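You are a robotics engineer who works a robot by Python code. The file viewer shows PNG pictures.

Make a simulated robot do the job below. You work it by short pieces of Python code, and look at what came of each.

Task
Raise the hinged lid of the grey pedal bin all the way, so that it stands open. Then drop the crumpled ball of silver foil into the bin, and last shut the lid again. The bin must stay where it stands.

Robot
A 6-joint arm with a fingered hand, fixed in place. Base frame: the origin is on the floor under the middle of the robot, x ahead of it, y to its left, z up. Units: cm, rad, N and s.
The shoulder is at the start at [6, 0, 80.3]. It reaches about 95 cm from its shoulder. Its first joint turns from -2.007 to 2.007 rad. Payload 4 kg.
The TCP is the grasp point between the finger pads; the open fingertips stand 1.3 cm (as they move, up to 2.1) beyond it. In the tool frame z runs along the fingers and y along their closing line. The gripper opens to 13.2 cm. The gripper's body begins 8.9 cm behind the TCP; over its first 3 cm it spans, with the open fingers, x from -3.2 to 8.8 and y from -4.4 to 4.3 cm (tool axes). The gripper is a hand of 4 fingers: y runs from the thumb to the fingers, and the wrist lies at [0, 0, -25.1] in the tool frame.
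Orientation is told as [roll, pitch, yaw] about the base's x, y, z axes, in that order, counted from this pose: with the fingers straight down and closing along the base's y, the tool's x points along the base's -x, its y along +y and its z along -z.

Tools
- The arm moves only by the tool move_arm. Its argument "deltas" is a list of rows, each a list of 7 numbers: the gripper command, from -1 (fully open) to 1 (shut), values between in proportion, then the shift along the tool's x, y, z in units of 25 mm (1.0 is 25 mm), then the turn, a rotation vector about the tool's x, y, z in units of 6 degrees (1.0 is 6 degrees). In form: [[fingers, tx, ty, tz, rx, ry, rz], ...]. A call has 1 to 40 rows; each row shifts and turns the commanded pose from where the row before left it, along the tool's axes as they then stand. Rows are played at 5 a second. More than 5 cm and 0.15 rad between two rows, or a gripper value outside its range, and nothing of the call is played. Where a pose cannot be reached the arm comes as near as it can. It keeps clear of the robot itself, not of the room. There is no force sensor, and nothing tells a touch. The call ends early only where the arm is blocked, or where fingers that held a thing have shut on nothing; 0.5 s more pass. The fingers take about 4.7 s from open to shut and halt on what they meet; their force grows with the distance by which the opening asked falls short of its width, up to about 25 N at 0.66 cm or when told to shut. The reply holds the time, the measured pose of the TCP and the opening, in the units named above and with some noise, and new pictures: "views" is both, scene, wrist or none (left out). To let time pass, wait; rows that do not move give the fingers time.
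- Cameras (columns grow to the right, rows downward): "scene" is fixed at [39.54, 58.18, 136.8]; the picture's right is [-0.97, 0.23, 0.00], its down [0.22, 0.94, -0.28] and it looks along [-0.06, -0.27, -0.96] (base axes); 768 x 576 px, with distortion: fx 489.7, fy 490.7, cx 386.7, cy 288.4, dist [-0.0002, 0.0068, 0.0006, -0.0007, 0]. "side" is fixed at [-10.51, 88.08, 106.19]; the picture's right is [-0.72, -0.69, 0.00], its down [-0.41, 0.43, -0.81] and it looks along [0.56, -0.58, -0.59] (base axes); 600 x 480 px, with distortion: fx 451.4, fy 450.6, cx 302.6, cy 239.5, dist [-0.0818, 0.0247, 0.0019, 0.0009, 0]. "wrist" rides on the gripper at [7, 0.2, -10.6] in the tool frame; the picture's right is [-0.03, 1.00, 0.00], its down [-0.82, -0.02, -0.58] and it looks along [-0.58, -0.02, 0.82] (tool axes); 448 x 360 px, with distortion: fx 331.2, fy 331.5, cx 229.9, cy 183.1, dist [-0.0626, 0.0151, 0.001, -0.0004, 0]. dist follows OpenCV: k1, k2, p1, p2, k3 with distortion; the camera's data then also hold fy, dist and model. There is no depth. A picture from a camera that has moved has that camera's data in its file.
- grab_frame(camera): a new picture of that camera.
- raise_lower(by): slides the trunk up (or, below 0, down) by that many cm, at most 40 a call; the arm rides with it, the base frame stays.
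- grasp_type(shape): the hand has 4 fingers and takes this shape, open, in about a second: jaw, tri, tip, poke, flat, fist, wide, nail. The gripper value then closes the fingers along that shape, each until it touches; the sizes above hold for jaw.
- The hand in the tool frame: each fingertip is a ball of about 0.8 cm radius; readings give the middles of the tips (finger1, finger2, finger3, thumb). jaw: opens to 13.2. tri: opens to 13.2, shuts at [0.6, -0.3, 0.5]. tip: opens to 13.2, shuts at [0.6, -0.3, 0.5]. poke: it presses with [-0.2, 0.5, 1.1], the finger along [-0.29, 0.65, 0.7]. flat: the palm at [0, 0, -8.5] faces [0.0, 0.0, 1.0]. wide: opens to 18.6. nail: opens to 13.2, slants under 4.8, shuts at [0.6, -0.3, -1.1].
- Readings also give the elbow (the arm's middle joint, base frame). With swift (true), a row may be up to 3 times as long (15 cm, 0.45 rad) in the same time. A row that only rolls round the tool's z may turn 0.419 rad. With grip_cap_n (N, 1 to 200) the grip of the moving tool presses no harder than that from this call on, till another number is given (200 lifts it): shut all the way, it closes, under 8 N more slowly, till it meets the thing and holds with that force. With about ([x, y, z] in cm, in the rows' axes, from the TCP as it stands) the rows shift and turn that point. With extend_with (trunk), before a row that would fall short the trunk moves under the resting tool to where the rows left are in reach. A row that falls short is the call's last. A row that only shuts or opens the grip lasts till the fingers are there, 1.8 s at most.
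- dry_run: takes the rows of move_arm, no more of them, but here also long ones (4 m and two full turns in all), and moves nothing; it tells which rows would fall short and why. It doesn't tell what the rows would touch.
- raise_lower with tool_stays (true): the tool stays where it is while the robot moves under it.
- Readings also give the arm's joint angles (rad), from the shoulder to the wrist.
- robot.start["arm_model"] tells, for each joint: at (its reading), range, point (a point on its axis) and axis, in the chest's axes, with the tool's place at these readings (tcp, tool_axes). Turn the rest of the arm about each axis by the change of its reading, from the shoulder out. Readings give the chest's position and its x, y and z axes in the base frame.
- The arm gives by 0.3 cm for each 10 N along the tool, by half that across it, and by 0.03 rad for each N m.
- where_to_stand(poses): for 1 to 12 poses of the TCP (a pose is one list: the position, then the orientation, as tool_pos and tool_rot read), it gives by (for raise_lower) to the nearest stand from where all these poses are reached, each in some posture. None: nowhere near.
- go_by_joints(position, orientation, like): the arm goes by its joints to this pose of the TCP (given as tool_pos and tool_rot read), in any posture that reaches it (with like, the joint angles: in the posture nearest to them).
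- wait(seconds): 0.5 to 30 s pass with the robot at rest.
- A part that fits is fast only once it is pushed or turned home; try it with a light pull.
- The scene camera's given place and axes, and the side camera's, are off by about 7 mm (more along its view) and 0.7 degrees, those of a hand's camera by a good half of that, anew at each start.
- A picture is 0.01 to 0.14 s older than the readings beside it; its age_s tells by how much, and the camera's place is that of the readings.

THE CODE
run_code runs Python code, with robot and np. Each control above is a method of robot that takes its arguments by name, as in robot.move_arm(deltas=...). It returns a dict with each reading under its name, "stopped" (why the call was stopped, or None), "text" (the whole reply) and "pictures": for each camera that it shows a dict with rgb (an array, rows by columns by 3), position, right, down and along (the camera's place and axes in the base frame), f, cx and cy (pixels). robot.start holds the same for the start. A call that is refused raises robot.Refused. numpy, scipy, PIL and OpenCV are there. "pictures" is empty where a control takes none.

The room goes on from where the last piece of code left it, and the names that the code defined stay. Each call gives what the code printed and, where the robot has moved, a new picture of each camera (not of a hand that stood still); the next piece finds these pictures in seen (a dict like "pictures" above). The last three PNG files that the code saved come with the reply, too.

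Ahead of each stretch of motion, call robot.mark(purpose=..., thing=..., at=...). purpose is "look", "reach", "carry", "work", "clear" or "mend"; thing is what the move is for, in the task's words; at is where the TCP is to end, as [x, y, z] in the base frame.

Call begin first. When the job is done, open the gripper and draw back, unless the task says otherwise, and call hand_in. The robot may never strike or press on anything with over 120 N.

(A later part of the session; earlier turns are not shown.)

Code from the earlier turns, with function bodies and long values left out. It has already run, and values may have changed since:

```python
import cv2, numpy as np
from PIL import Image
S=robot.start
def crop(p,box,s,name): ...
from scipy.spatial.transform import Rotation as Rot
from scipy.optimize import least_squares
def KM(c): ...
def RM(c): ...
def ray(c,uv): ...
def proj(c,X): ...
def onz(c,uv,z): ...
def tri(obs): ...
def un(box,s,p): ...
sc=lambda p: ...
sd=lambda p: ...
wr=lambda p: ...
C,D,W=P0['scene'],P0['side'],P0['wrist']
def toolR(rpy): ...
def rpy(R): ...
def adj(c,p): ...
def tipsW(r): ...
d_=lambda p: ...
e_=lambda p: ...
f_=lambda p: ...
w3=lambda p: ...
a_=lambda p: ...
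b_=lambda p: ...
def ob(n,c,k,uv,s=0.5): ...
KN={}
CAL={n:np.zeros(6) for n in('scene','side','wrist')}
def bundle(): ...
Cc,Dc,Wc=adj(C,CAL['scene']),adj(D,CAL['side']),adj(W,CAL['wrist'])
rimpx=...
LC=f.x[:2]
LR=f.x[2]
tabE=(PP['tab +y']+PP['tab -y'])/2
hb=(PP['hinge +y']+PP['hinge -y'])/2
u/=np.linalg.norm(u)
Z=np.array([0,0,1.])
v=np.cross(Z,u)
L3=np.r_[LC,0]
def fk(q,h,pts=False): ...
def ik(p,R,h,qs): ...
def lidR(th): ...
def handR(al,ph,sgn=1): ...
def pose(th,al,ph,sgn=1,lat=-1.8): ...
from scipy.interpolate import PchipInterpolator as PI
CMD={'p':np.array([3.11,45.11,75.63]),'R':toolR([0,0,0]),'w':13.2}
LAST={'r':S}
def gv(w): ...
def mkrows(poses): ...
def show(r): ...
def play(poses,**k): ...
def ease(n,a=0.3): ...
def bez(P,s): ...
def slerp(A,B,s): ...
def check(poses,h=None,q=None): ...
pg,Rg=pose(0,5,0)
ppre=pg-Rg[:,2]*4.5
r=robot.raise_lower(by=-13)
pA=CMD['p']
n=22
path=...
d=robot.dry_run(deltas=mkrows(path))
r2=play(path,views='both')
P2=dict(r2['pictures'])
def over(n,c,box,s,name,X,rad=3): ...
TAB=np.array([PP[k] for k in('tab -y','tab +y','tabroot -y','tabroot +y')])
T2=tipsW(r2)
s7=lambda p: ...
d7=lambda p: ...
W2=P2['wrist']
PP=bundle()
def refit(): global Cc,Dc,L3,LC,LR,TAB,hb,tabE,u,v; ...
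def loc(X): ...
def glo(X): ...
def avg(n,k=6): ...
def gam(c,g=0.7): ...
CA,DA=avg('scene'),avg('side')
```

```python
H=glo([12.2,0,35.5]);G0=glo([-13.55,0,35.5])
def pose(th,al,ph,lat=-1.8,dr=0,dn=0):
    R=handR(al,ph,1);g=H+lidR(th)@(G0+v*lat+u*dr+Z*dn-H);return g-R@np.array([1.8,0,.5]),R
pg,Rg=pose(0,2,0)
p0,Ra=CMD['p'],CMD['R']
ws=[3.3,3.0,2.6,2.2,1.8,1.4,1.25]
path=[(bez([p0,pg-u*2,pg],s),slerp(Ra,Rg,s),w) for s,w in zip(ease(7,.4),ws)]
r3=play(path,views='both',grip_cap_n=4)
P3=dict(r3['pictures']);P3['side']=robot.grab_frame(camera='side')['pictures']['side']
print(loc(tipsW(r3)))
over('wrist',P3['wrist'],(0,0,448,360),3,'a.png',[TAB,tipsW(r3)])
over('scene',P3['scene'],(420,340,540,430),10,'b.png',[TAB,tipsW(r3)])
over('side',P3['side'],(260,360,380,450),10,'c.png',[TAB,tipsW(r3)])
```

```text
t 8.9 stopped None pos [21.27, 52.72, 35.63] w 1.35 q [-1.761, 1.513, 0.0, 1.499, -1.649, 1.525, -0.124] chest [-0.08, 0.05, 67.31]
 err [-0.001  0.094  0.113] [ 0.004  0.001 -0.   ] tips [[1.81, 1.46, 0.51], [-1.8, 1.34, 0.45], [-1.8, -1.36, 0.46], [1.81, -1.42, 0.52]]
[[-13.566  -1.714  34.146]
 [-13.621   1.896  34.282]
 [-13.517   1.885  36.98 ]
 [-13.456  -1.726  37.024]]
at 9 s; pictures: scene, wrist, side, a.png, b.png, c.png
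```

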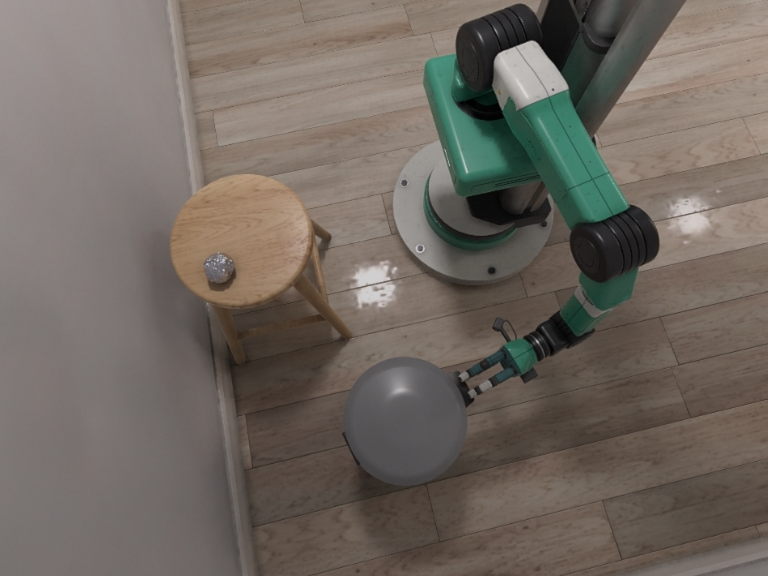

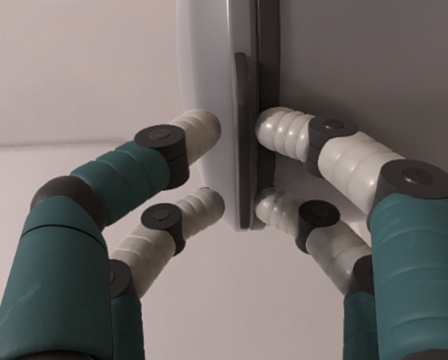

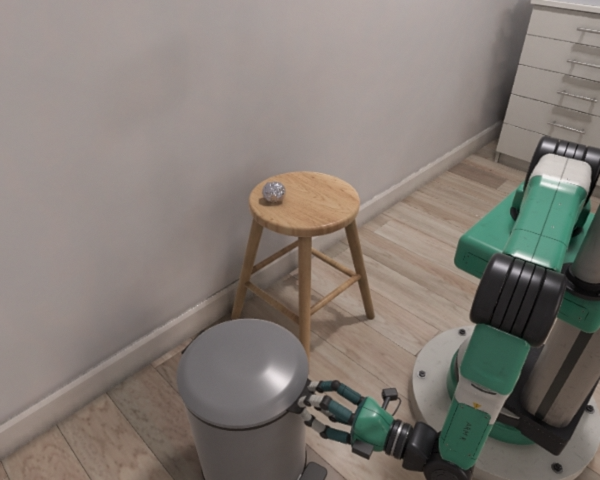

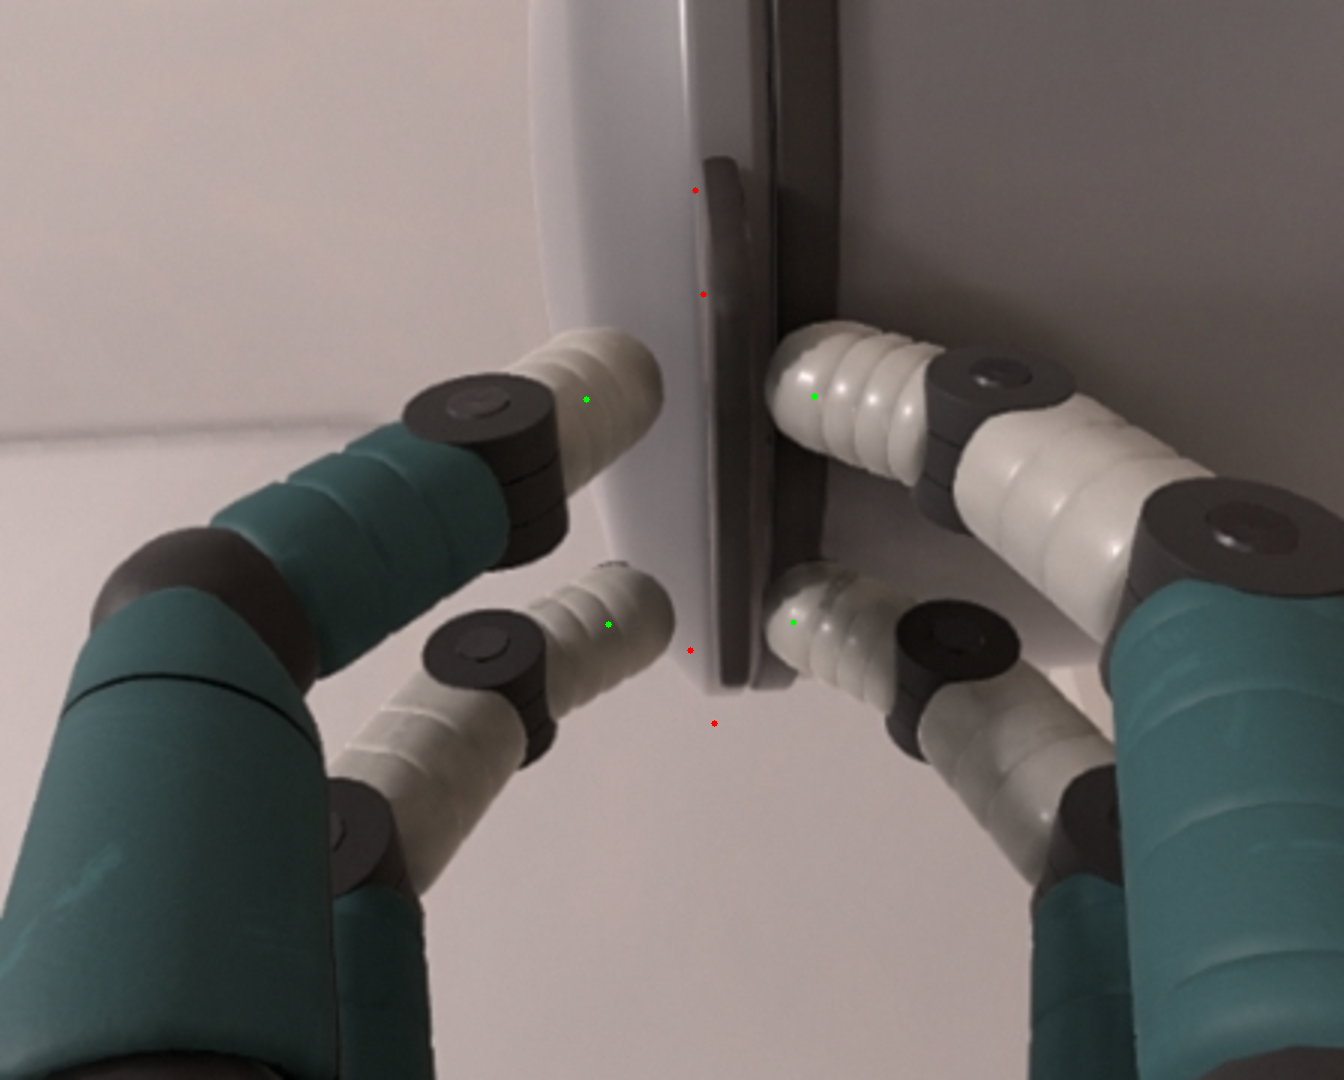

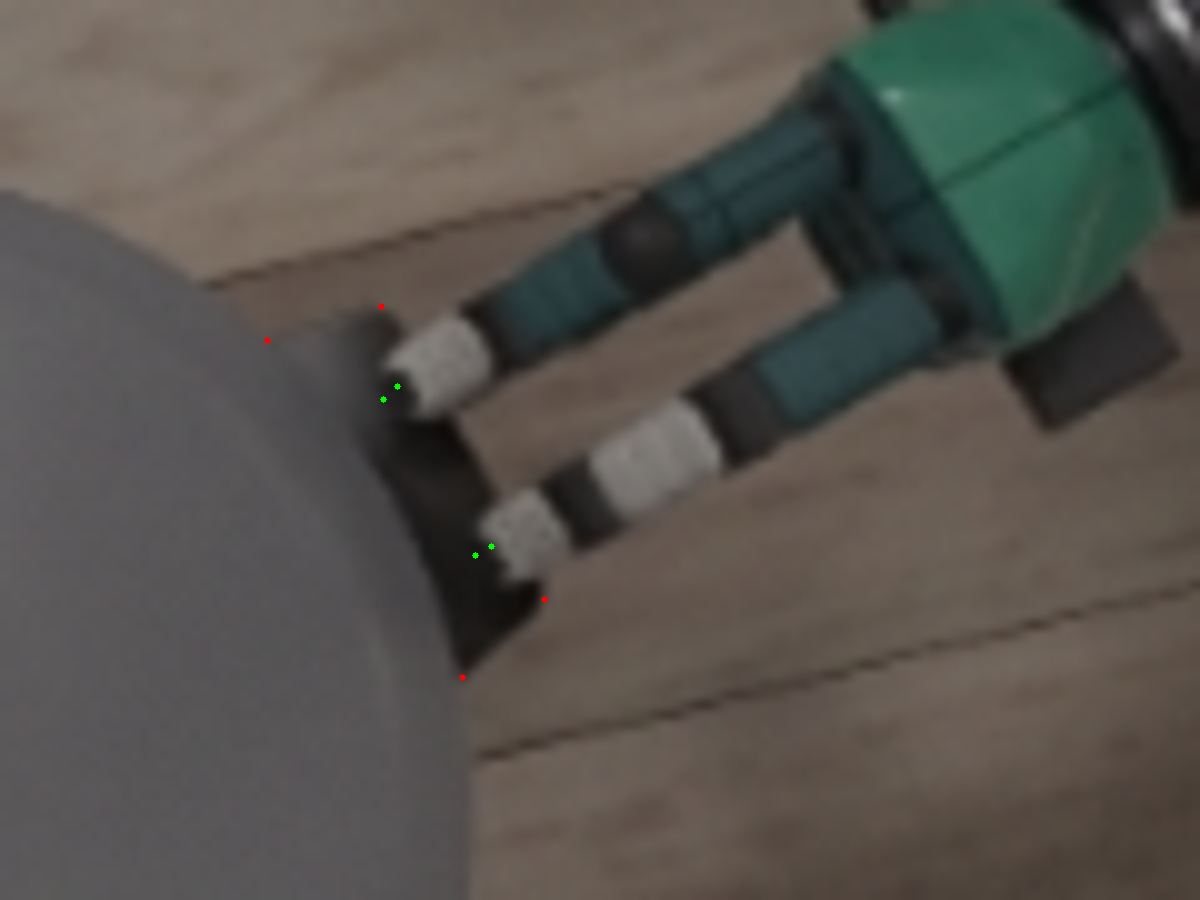

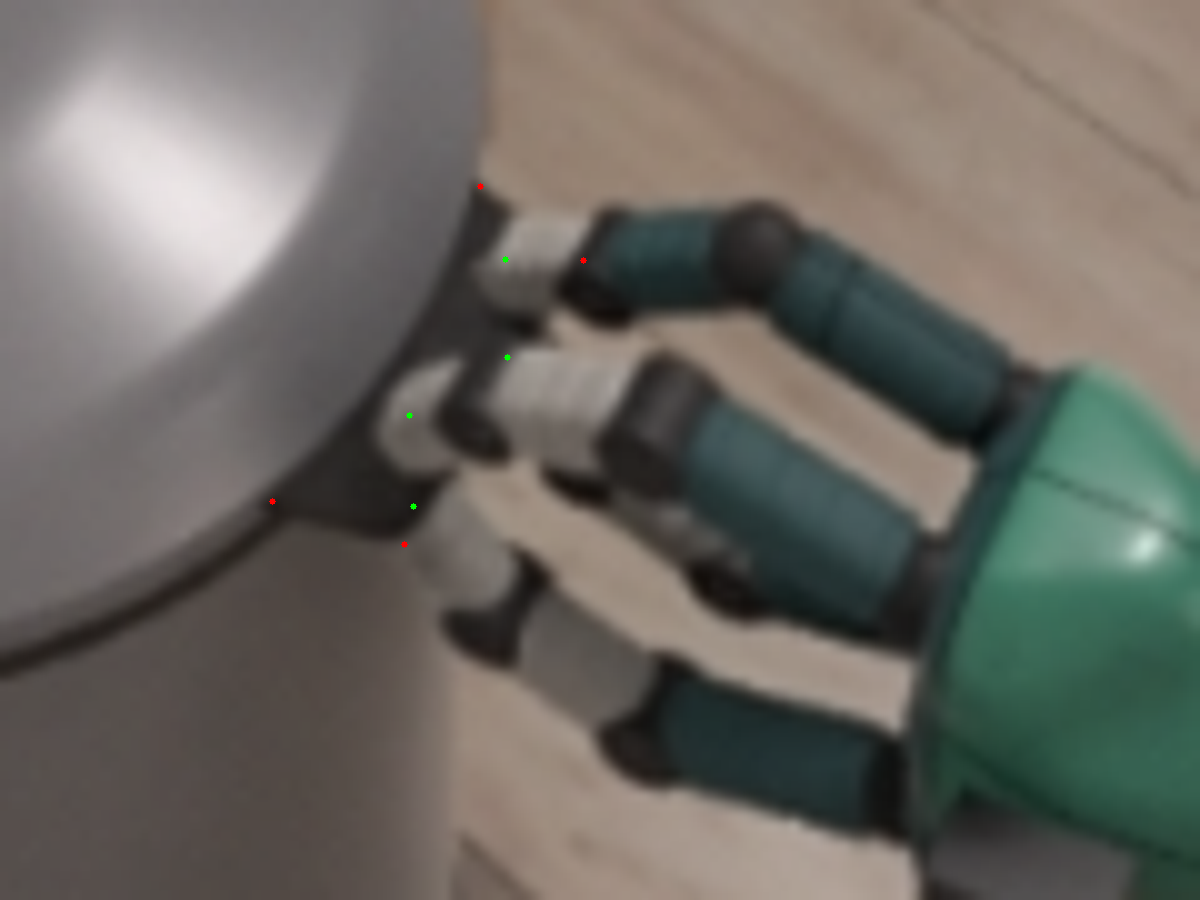

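```python
THS=[0,30,60,75,90,105];ALS=[2,27,53,65,74,78];PHS=[0,0,0,4,16,34]
fa,fp=PI(THS,ALS),PI(THS,PHS)
def arc(th,**k): return pose(th,float(fa(th)),float(fp(th)),**k)
check([arc(t)+(1.25,) for t in range(0,106,7)])
robot.mark(purpose="work",thing="hinged lid of the grey pedal bin",at=[float(x) for x in arc(98)[0]])
path=[arc(50*s,dr=0.15*min(1,4*s))+(1.25,) for s in ease(15,.25)]
print(robot.dry_run(deltas=mkrows(path))['text'])
r4=play(path,views='both',grip_cap_n=8)
def pics(r):
    P=dict(r['pictures']);P['side']=robot.grab_frame(camera='side')['pictures']['side'];return P
P4=pics(r4)
def lidpts(X,th): return H+(np.array(X)-H)@lidR(th).T
RIM=glo([[LR*np.cos(a),LR*np.sin(a),35.2] for a in np.linspace(0,2*np.pi,36,endpoint=False)])
def lidover(P,r,th):
    X=[lidpts(TAB,th),tipsW(r),lidpts(RIM,th),RIM-Z*.2]
    over('wrist',P['wrist'],(0,0,448,360),3,'a.png',X)
    over('scene',P['scene'],(260,320,520,520),5,'b.png',X,2)
    over('side',P['side'],(100,200,380,480),4,'c.png',X,2)
lidover(P4,r4,49)
```

```text
[21.271 52.626 35.517] uv [-14.05  -0.  ] 1.2 [-1.763  1.517  0.     1.498 -1.65   1.525 -0.127] 0.0
[21.459 52.68  38.706] uv [-13.854  -0.   ] 1.2 [-1.754  1.372  0.     1.635 -1.645  1.424 -0.135] 0.0
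[22.019 52.839 41.847] uv [-13.271  -0.   ] 1.2 [-1.732  1.234  0.     1.738 -1.644  1.318 -0.175] 0.0
[22.943 53.101 44.894] uv [-12.311  -0.   ] 1.2 [-1.696  1.102  0.     1.807 -1.637  1.207 -0.246] 0.0
[24.216 53.462 47.803] uv [-10.988   0.   ] 1.2 [-1.648  0.981  0.     1.842 -1.612  1.09  -0.353] 0.0
[25.82  53.918 50.529] uv [-9.32 -0.  ] 1.2 [-1.588  0.876  0.     1.842 -1.554  0.972 -0.502] 0.0
[27.732 54.461 53.034] uv [-7.333  0.   ] 1.2 [-1.519  0.791  0.     1.806 -1.444  0.86  -0.704] 0.0
[29.923 55.082 55.279] uv [-5.056 -0.   ] 1.2 [-1.444  0.734  0.     1.734 -1.269  0.772 -0.965] 0.0
[32.359 55.774 57.229] uv [-2.523 -0.   ] 1.2 [-1.365  0.709  0.     1.627 -1.034  0.731 -1.277] 0.0
[35.001 56.522 58.861] uv [ 0.223 -0.002] 1.2 [-1.287  0.714  0.     1.49  -0.778  0.748 -1.597] 0.0
[37.794 57.297 60.192] uv [ 3.122 -0.019] 1.2 [-1.204  0.736  0.     1.347 -0.537  0.787 -1.891] 0.0
[40.712 58.093 61.189] uv [ 6.146 -0.05 ] 1.2 [-1.122  0.779  0.     1.194 -0.327  0.85  -2.137] 0.0
[43.711 58.874 61.878] uv [ 9.244 -0.118] 1.2 [-1.033  0.828  0.     1.054 -0.115  0.898 -2.359] 0.0
[46.756 59.628 62.213] uv [12.379 -0.224] 1.2 [-0.947  0.886  0.     0.932  0.086  0.931 -2.549] 0.0
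[49.804 60.336 62.175] uv [15.505 -0.375] 1.2 [-0.864  0.954  0.     0.821  0.289  0.955 -2.724] 0.0
[52.81  60.969 61.763] uv [18.569 -0.587] 1.2 [-0.783  1.034  0.     0.724  0.514  0.97  -2.905] 0.0
every row is in reach
fingertips at the last pose, as now bent (base frame): [[30.2, 53.3, 54.1], [29.2, 56.8, 54.1], [31.1, 57.3, 56.1], [32.1, 53.8, 56.1]]
t 12.3 stopped None pos [30.35, 55.06, 55.48] w 1.19 q [-1.431, 0.73, 0.0, 1.726, -1.251, 0.757, -0.997] chest [-0.08, 0.05, 67.31]
 err [ 0.001 -0.144  0.019] [ 0.004 -0.001  0.002] tips [[1.81, 1.46, 0.51], [-1.88, 1.43, 0.52], [-1.8, -1.36, 0.46], [1.75, -1.39, 0.65]]
at 12 s; pictures: scene, wrist, side, a.png, b.png, c.png
```

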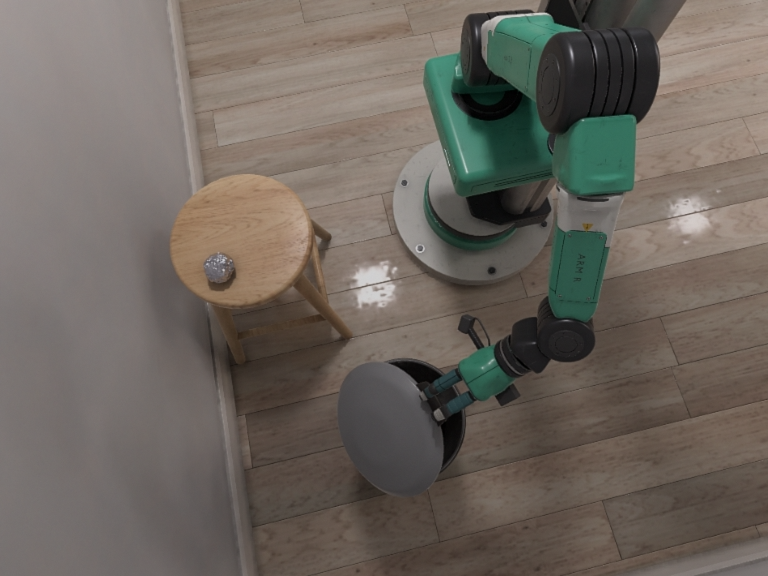

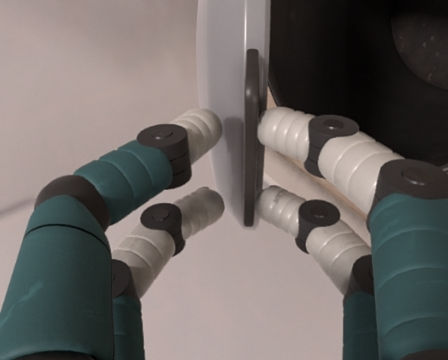

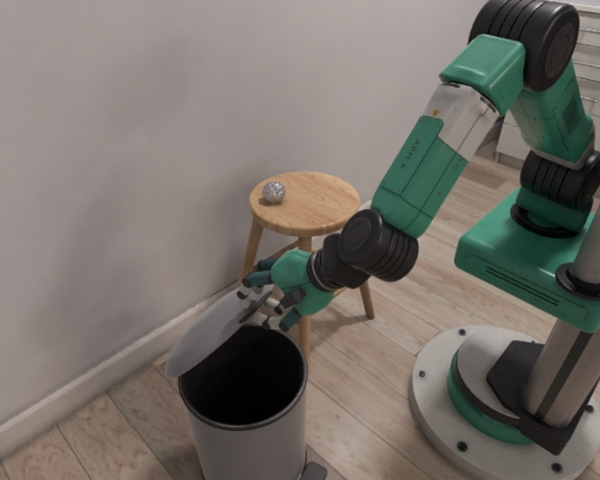

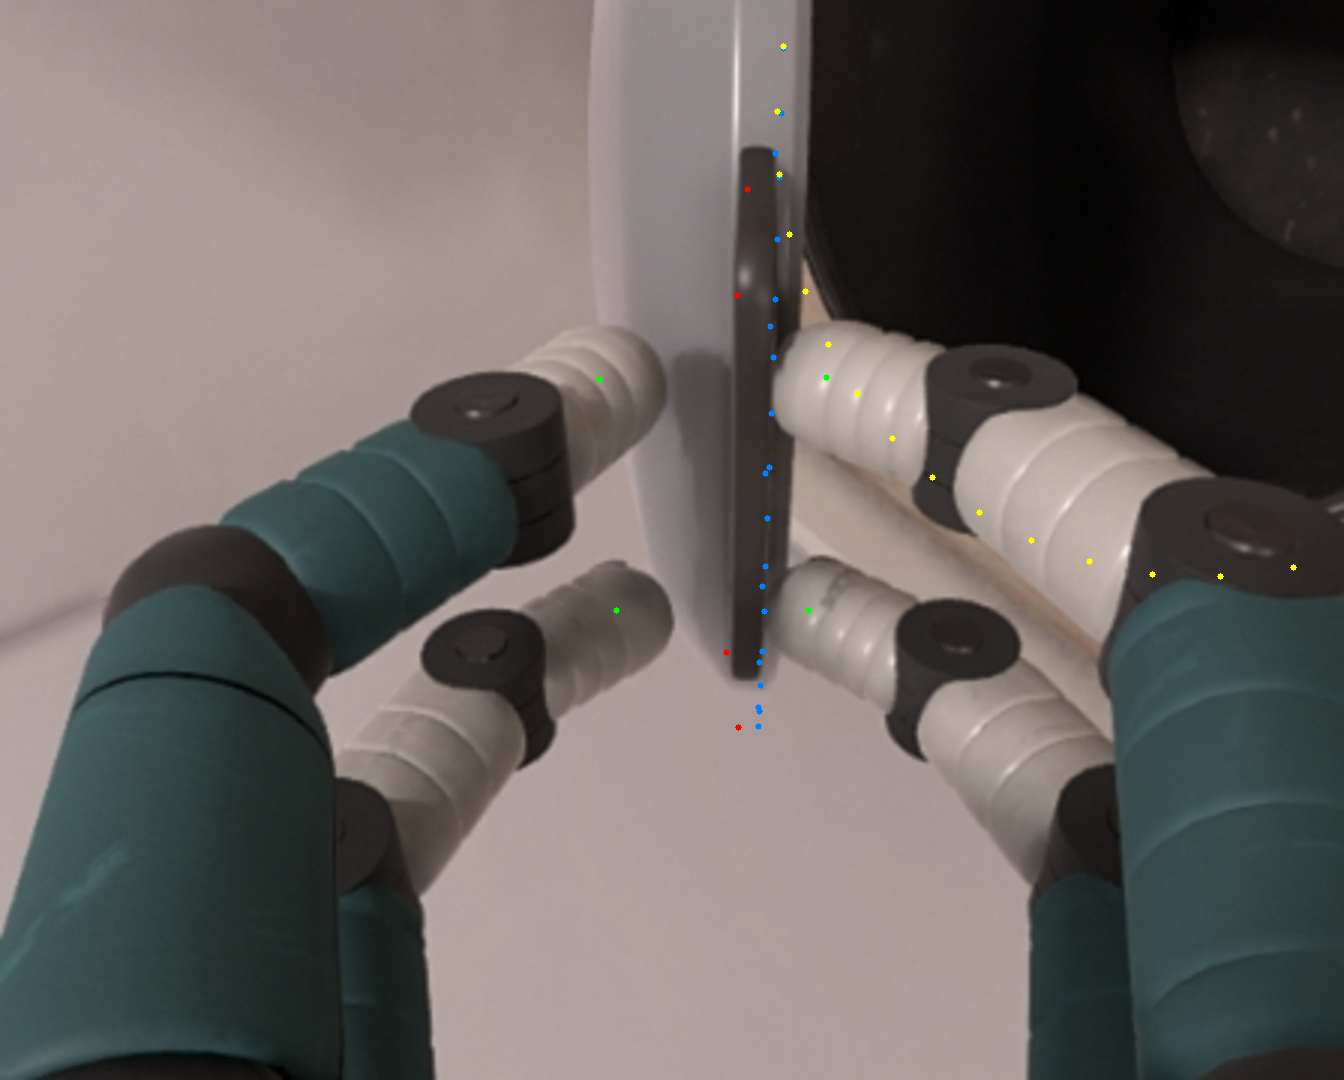

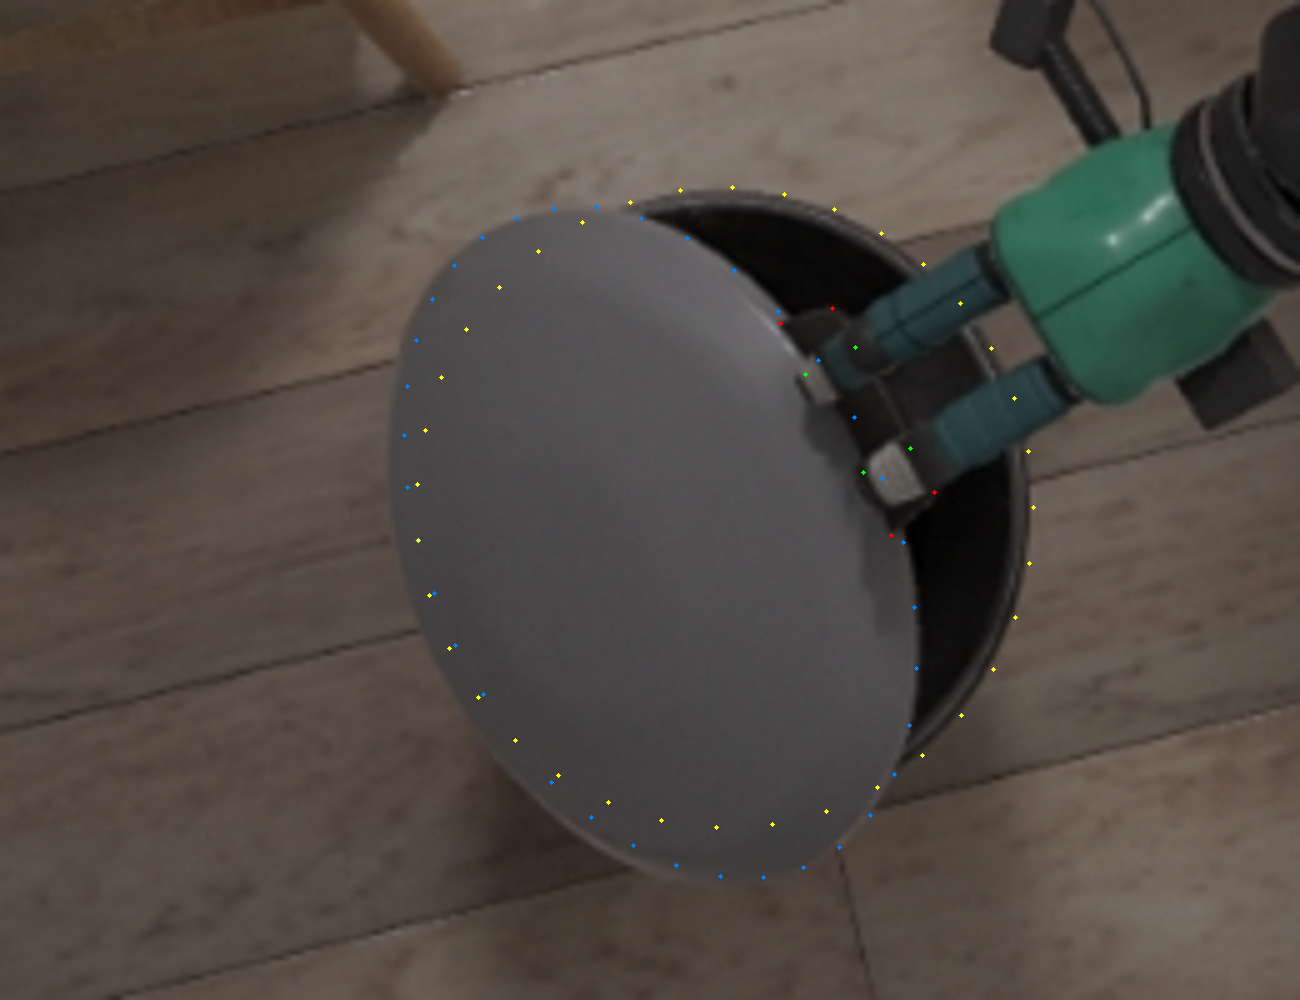

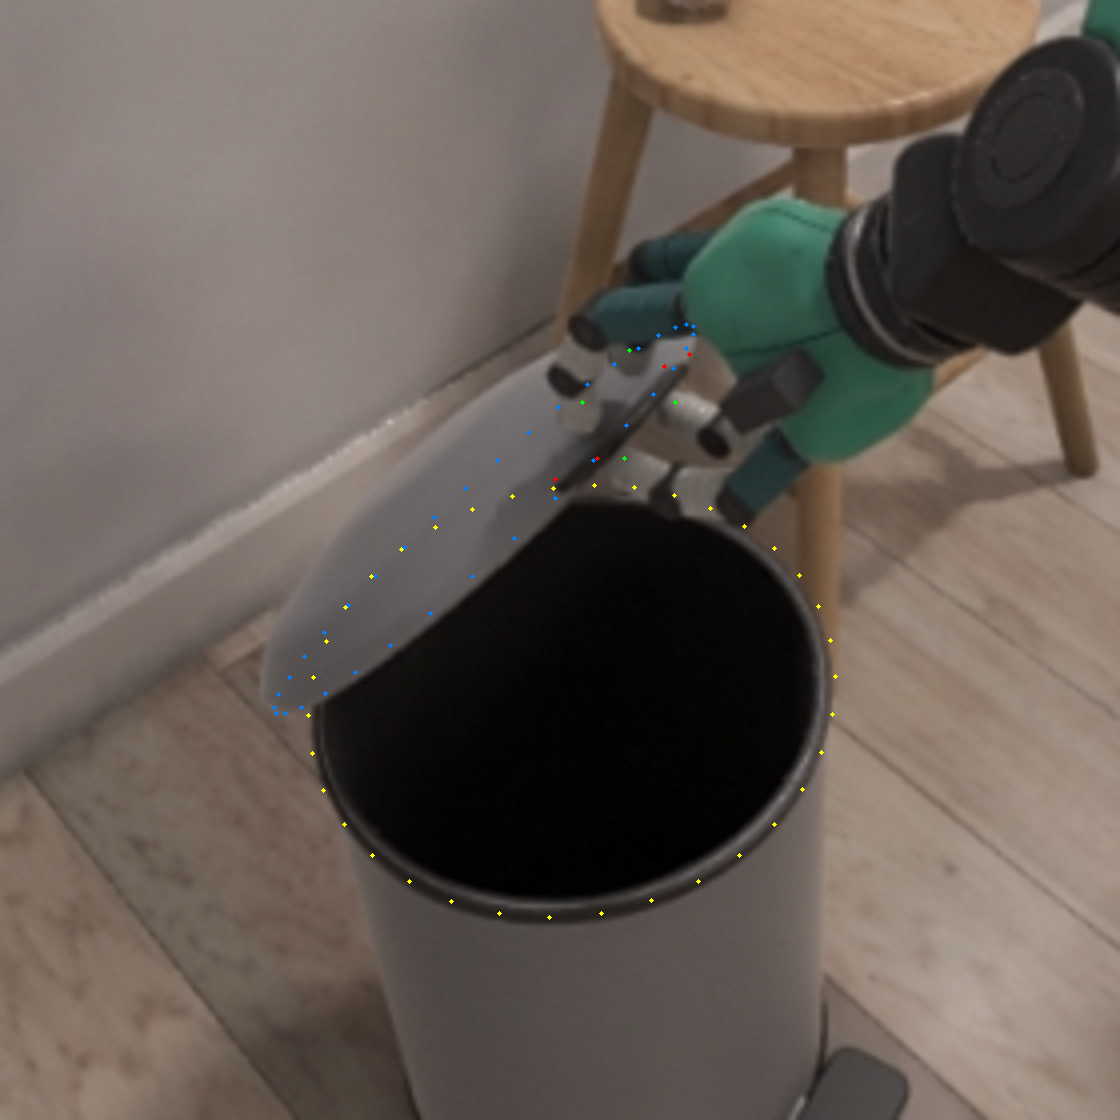

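```python
def blend(poses,first,k=5):
    dp=CMD['p']-first[0];dR=Rot.from_matrix(CMD['R']@first[1].T).as_rotvec();o=[]
    for i,(p,R,w) in enumerate(poses):
        f=max(0,1-(i+1)/k);o.append((p+f*dp,Rot.from_rotvec(f*dR).as_matrix()@R,w))
    return o
H=glo([12.4,0,35.15])
path=blend([arc(50+41*s,dr=0.15)+(1.25,) for s in ease(14,.25)],arc(50,dr=.15))
print(robot.dry_run(deltas=mkrows(path))['text'])
r5=play(path,views='both');P5=pics(r5);lidover(P5,r5,91)
```

```text
every row is in reach
fingertips at the last pose, as now bent (base frame): [[46.7, 57.9, 60.6], [45.4, 61.2, 61.6], [48.1, 61.9, 62.3], [49.3, 58.7, 61.2]]
t 15.5 stopped None pos [47.3, 59.72, 61.8] w 1.18 q [-0.942, 0.908, 0.0, 0.897, 0.089, 0.948, -2.552] chest [-0.08, 0.05, 67.31]
 err [ 0.014 -0.058 -0.107] [-0.001  0.003 -0.004] tips [[1.8, 1.55, 0.48], [-1.88, 1.43, 0.52], [-1.8, -1.36, 0.46], [1.75, -1.39, 0.65]]
at 16 s; pictures: scene, wrist, side, a.png, b.png, c.png
```

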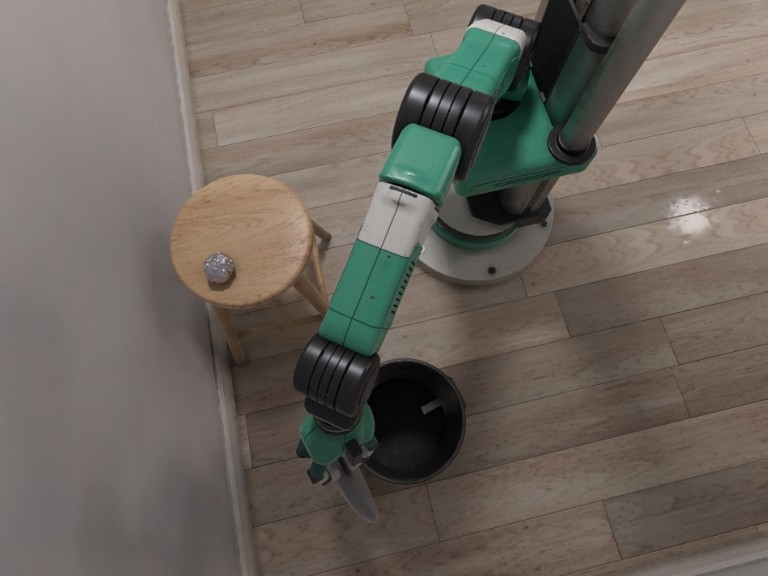

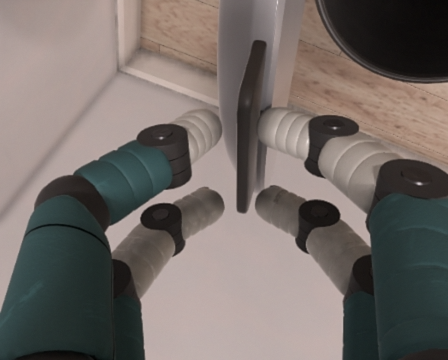

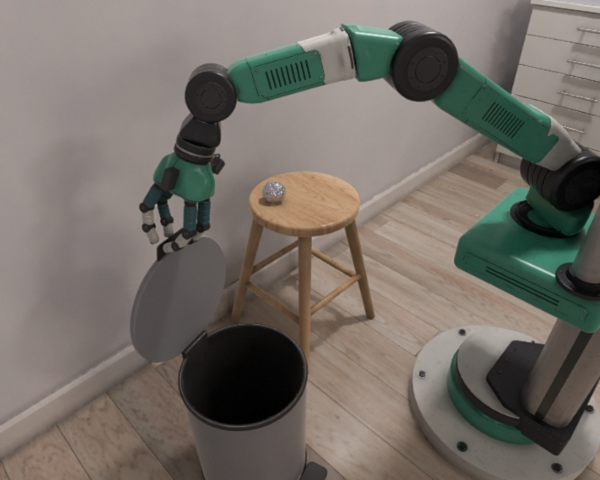

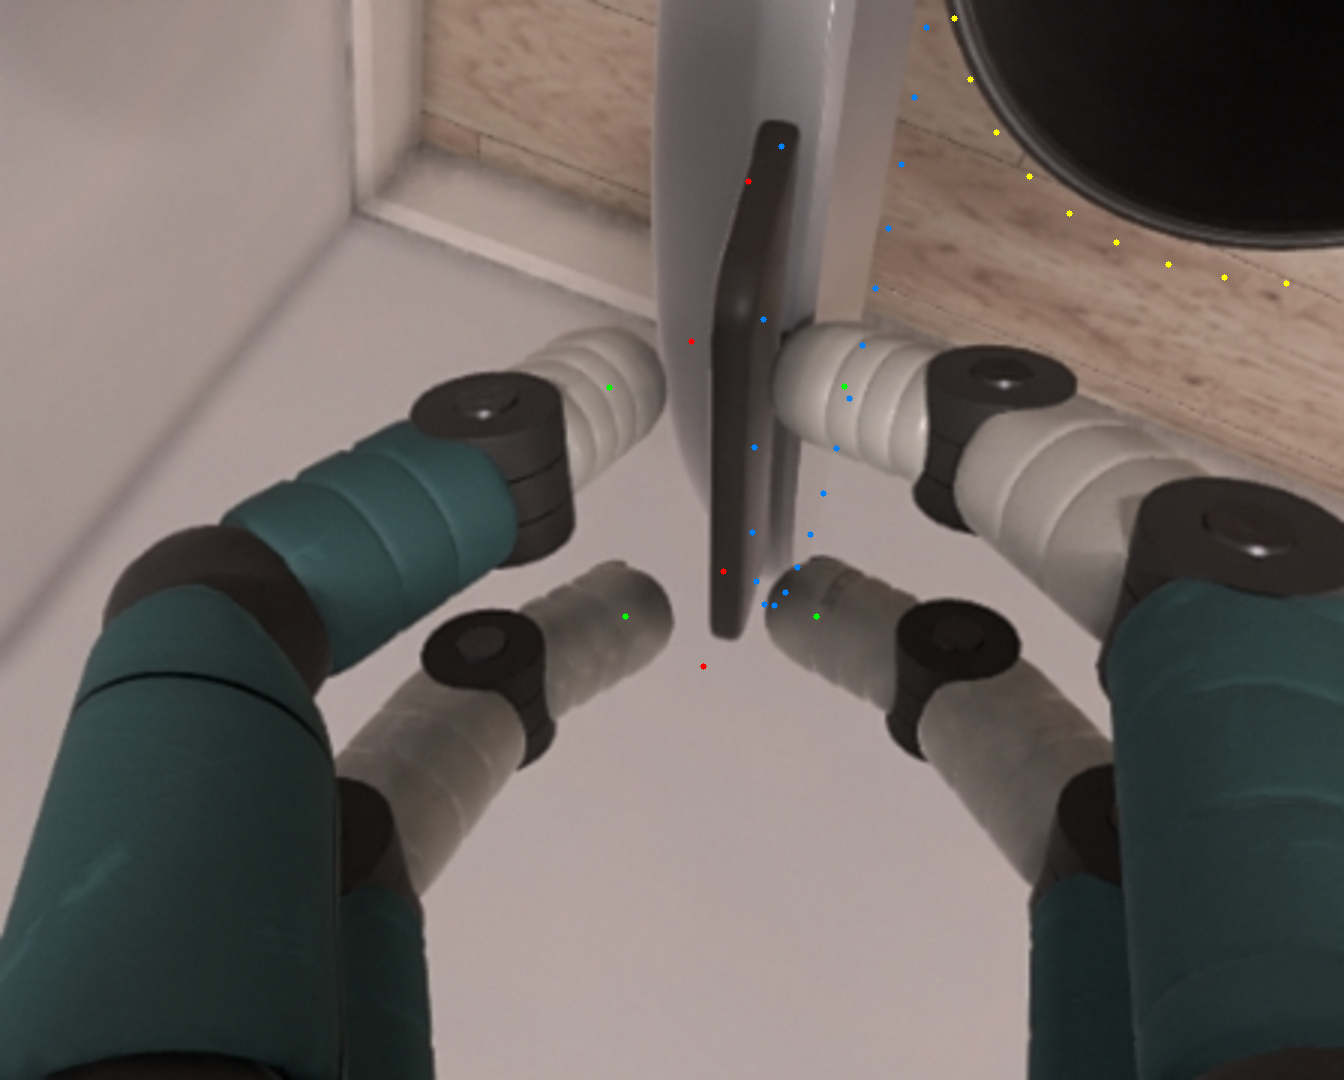

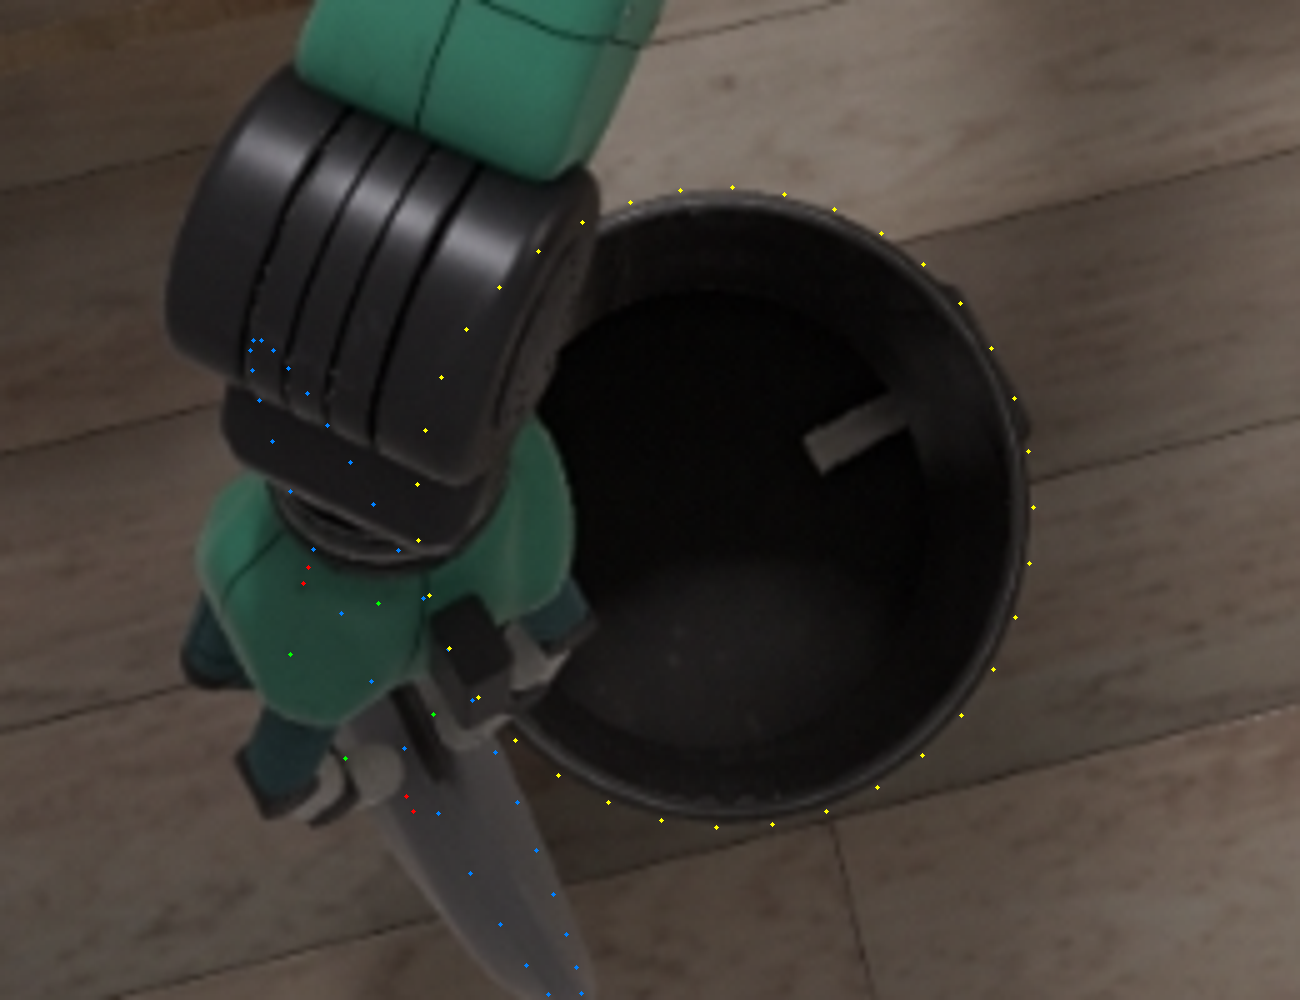

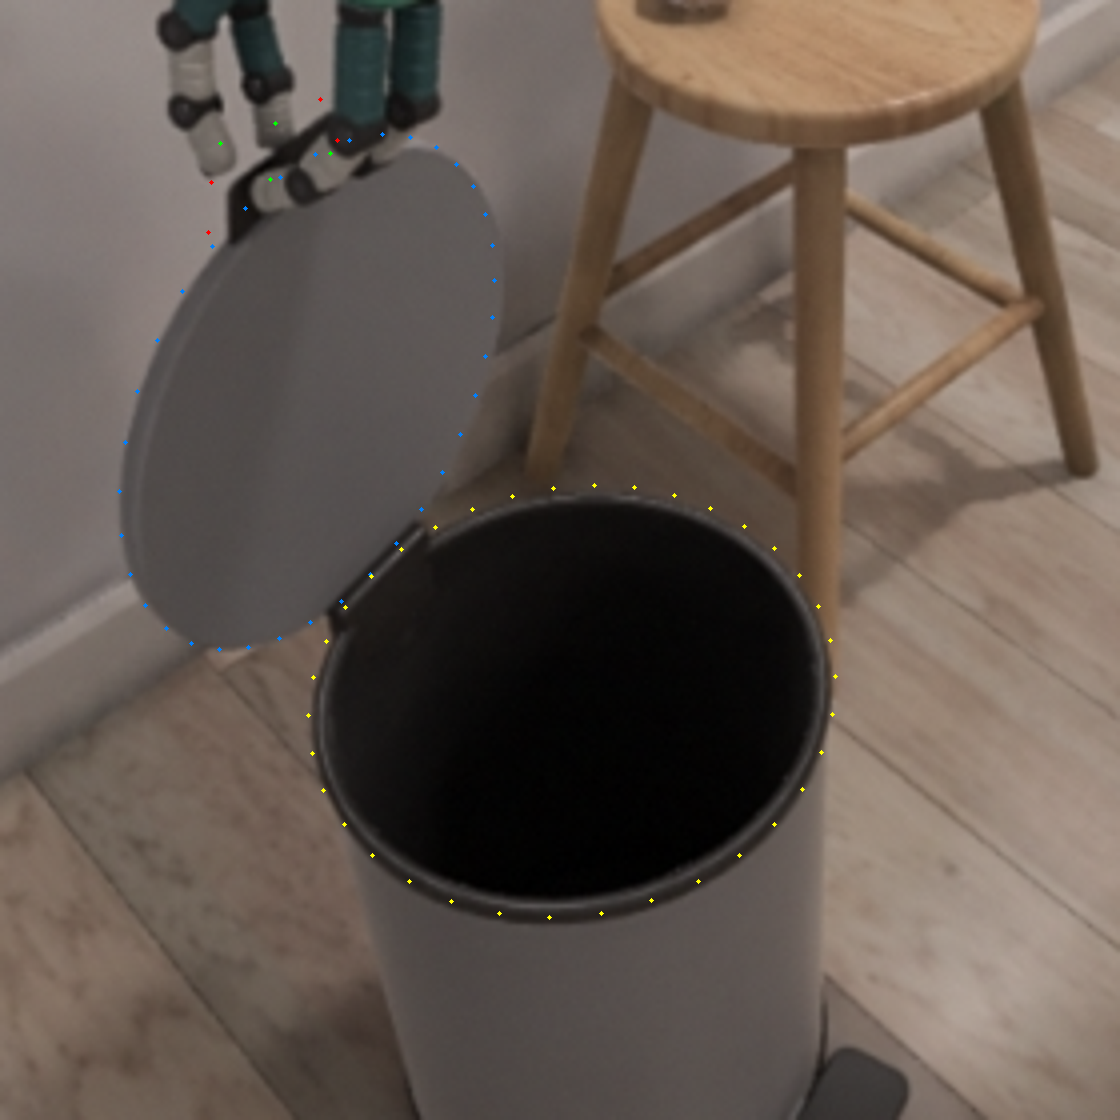

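```python
def camtool(r):
    c=r['pictures']['wrist'];R=toolR(r['tool_rot']);return R.T@(c['position']-np.array(r['tool_pos'])),RM(c)@R
for r in(S,r2,r3,r4,r5): print(camtool(r)[0],camtool(r)[1][2])
obsT=[(r2,0,(692,81),(712,521)),(r3,0,(720,157),(733,688)),(r4,49.2,(757,148),(746,680)),(r5,90,(779,121),(727,640))]
def tolid(X,th): return loc(H+(np.array(X)-H)@lidR(th))
for r,th,a,b in obsT:
    cc=adj(r['pictures']['wrist'],CAL['wrist']);out=[]
    for px,uu in((a,-11.85),(b,-14.15)):
        o,d=ray(cc,w3(px));o1=tolid(o,th);d1=tolid(o+d,th)-o1
        out.append((o1+d1*(uu-o1[0])/d1[0],round(d1[1]/d1[0],2)))
    print(th,out,'tips',tolid(tipsW(r),th)[[0,3]].ravel())
DA5=avg('side');crop(gam(DA5),(130,205,230,275),12,'a.png')
```

```text
[  7.001   0.027 -10.603] [-0.579 -0.015  0.815]
[  7.071   0.304 -10.758] [-0.576 -0.014  0.817]
[  7.194   0.38  -10.586] [-0.578 -0.013  0.816]
[  6.925   0.27  -10.58 ] [-0.578 -0.014  0.816]
[  7.02    0.099 -10.542] [-0.578 -0.011  0.816]
0 [(array([-11.85 ,  -4.182,  35.361]), np.float64(0.16)), (array([-14.15 ,   2.837,  35.283]), np.float64(0.66))] tips [-17.944  -1.497  33.297 -17.427  -1.492  38.371]
0 [(array([-11.85 ,  -4.251,  35.225]), np.float64(0.23)), (array([-14.15 ,   2.657,  35.187]), np.float64(0.93))] tips [-13.566  -1.714  34.146 -13.456  -1.726  37.024]
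49.2 [(array([-11.85 ,  -4.308,  35.075]), np.float64(0.23)), (array([-14.15 ,   2.579,  35.008]), np.float64(0.92))] tips [-13.493  -1.945  34.114 -13.595  -1.888  36.966]
90 [(array([-11.85 ,  -4.658,  35.627]), np.float64(0.55)), (array([-14.15 ,   2.465,  35.571]), np.float64(1.58))] tips [-12.889  -1.861  34.438 -13.529  -1.776  37.312]
at 16 s; pictures: a.png
```

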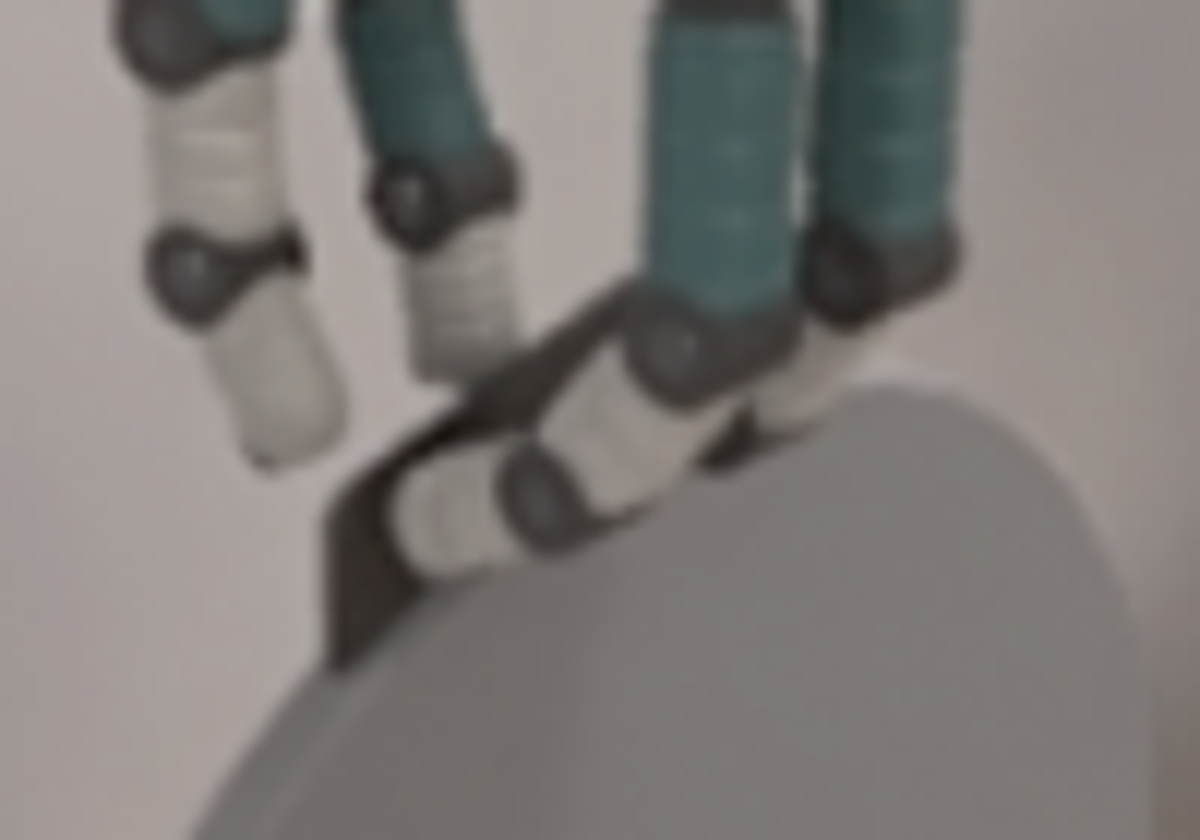

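```python
path=[arc(91+9*s,dr=0.15)+(1.25,) for s in ease(5,.35)]
r6=play(path,views='both');P6=pics(r6);lidover(P6,r6,100)
def shift(a,b,box):
    A,B=[cv2.cvtColor(x['rgb'][box[1]:box[3],box[0]:box[2]],cv2.COLOR_RGB2GRAY).astype(np.float32) for x in(a,b)]
    M=np.eye(2,3,dtype=np.float32);cc,M=cv2.findTransformECC(A,B,M,cv2.MOTION_TRANSLATION);return M[:,2],round(cc,3)
print('rim shift px',shift(DA5,P6['side'],(235,335,315,410)))
```

```text
t 17.0 stopped None pos [50.98, 60.58, 61.8] w 1.21 q [-0.838, 0.998, 0.0, 0.745, 0.346, 0.991, -2.765] chest [-0.11, 0.03, 67.31]
 err [-0.222 -0.097  0.065] [-0.004  0.004  0.   ] tips [[1.79, 2.08, 0.66], [-1.79, 1.39, 0.51], [-1.8, -1.36, 0.46], [1.75, -1.39, 0.65]]
rim shift px (array([-1.697, -3.139], dtype=float32), 0.997)
at 17 s; pictures: scene, wrist, side, a.png, b.png, c.png
```

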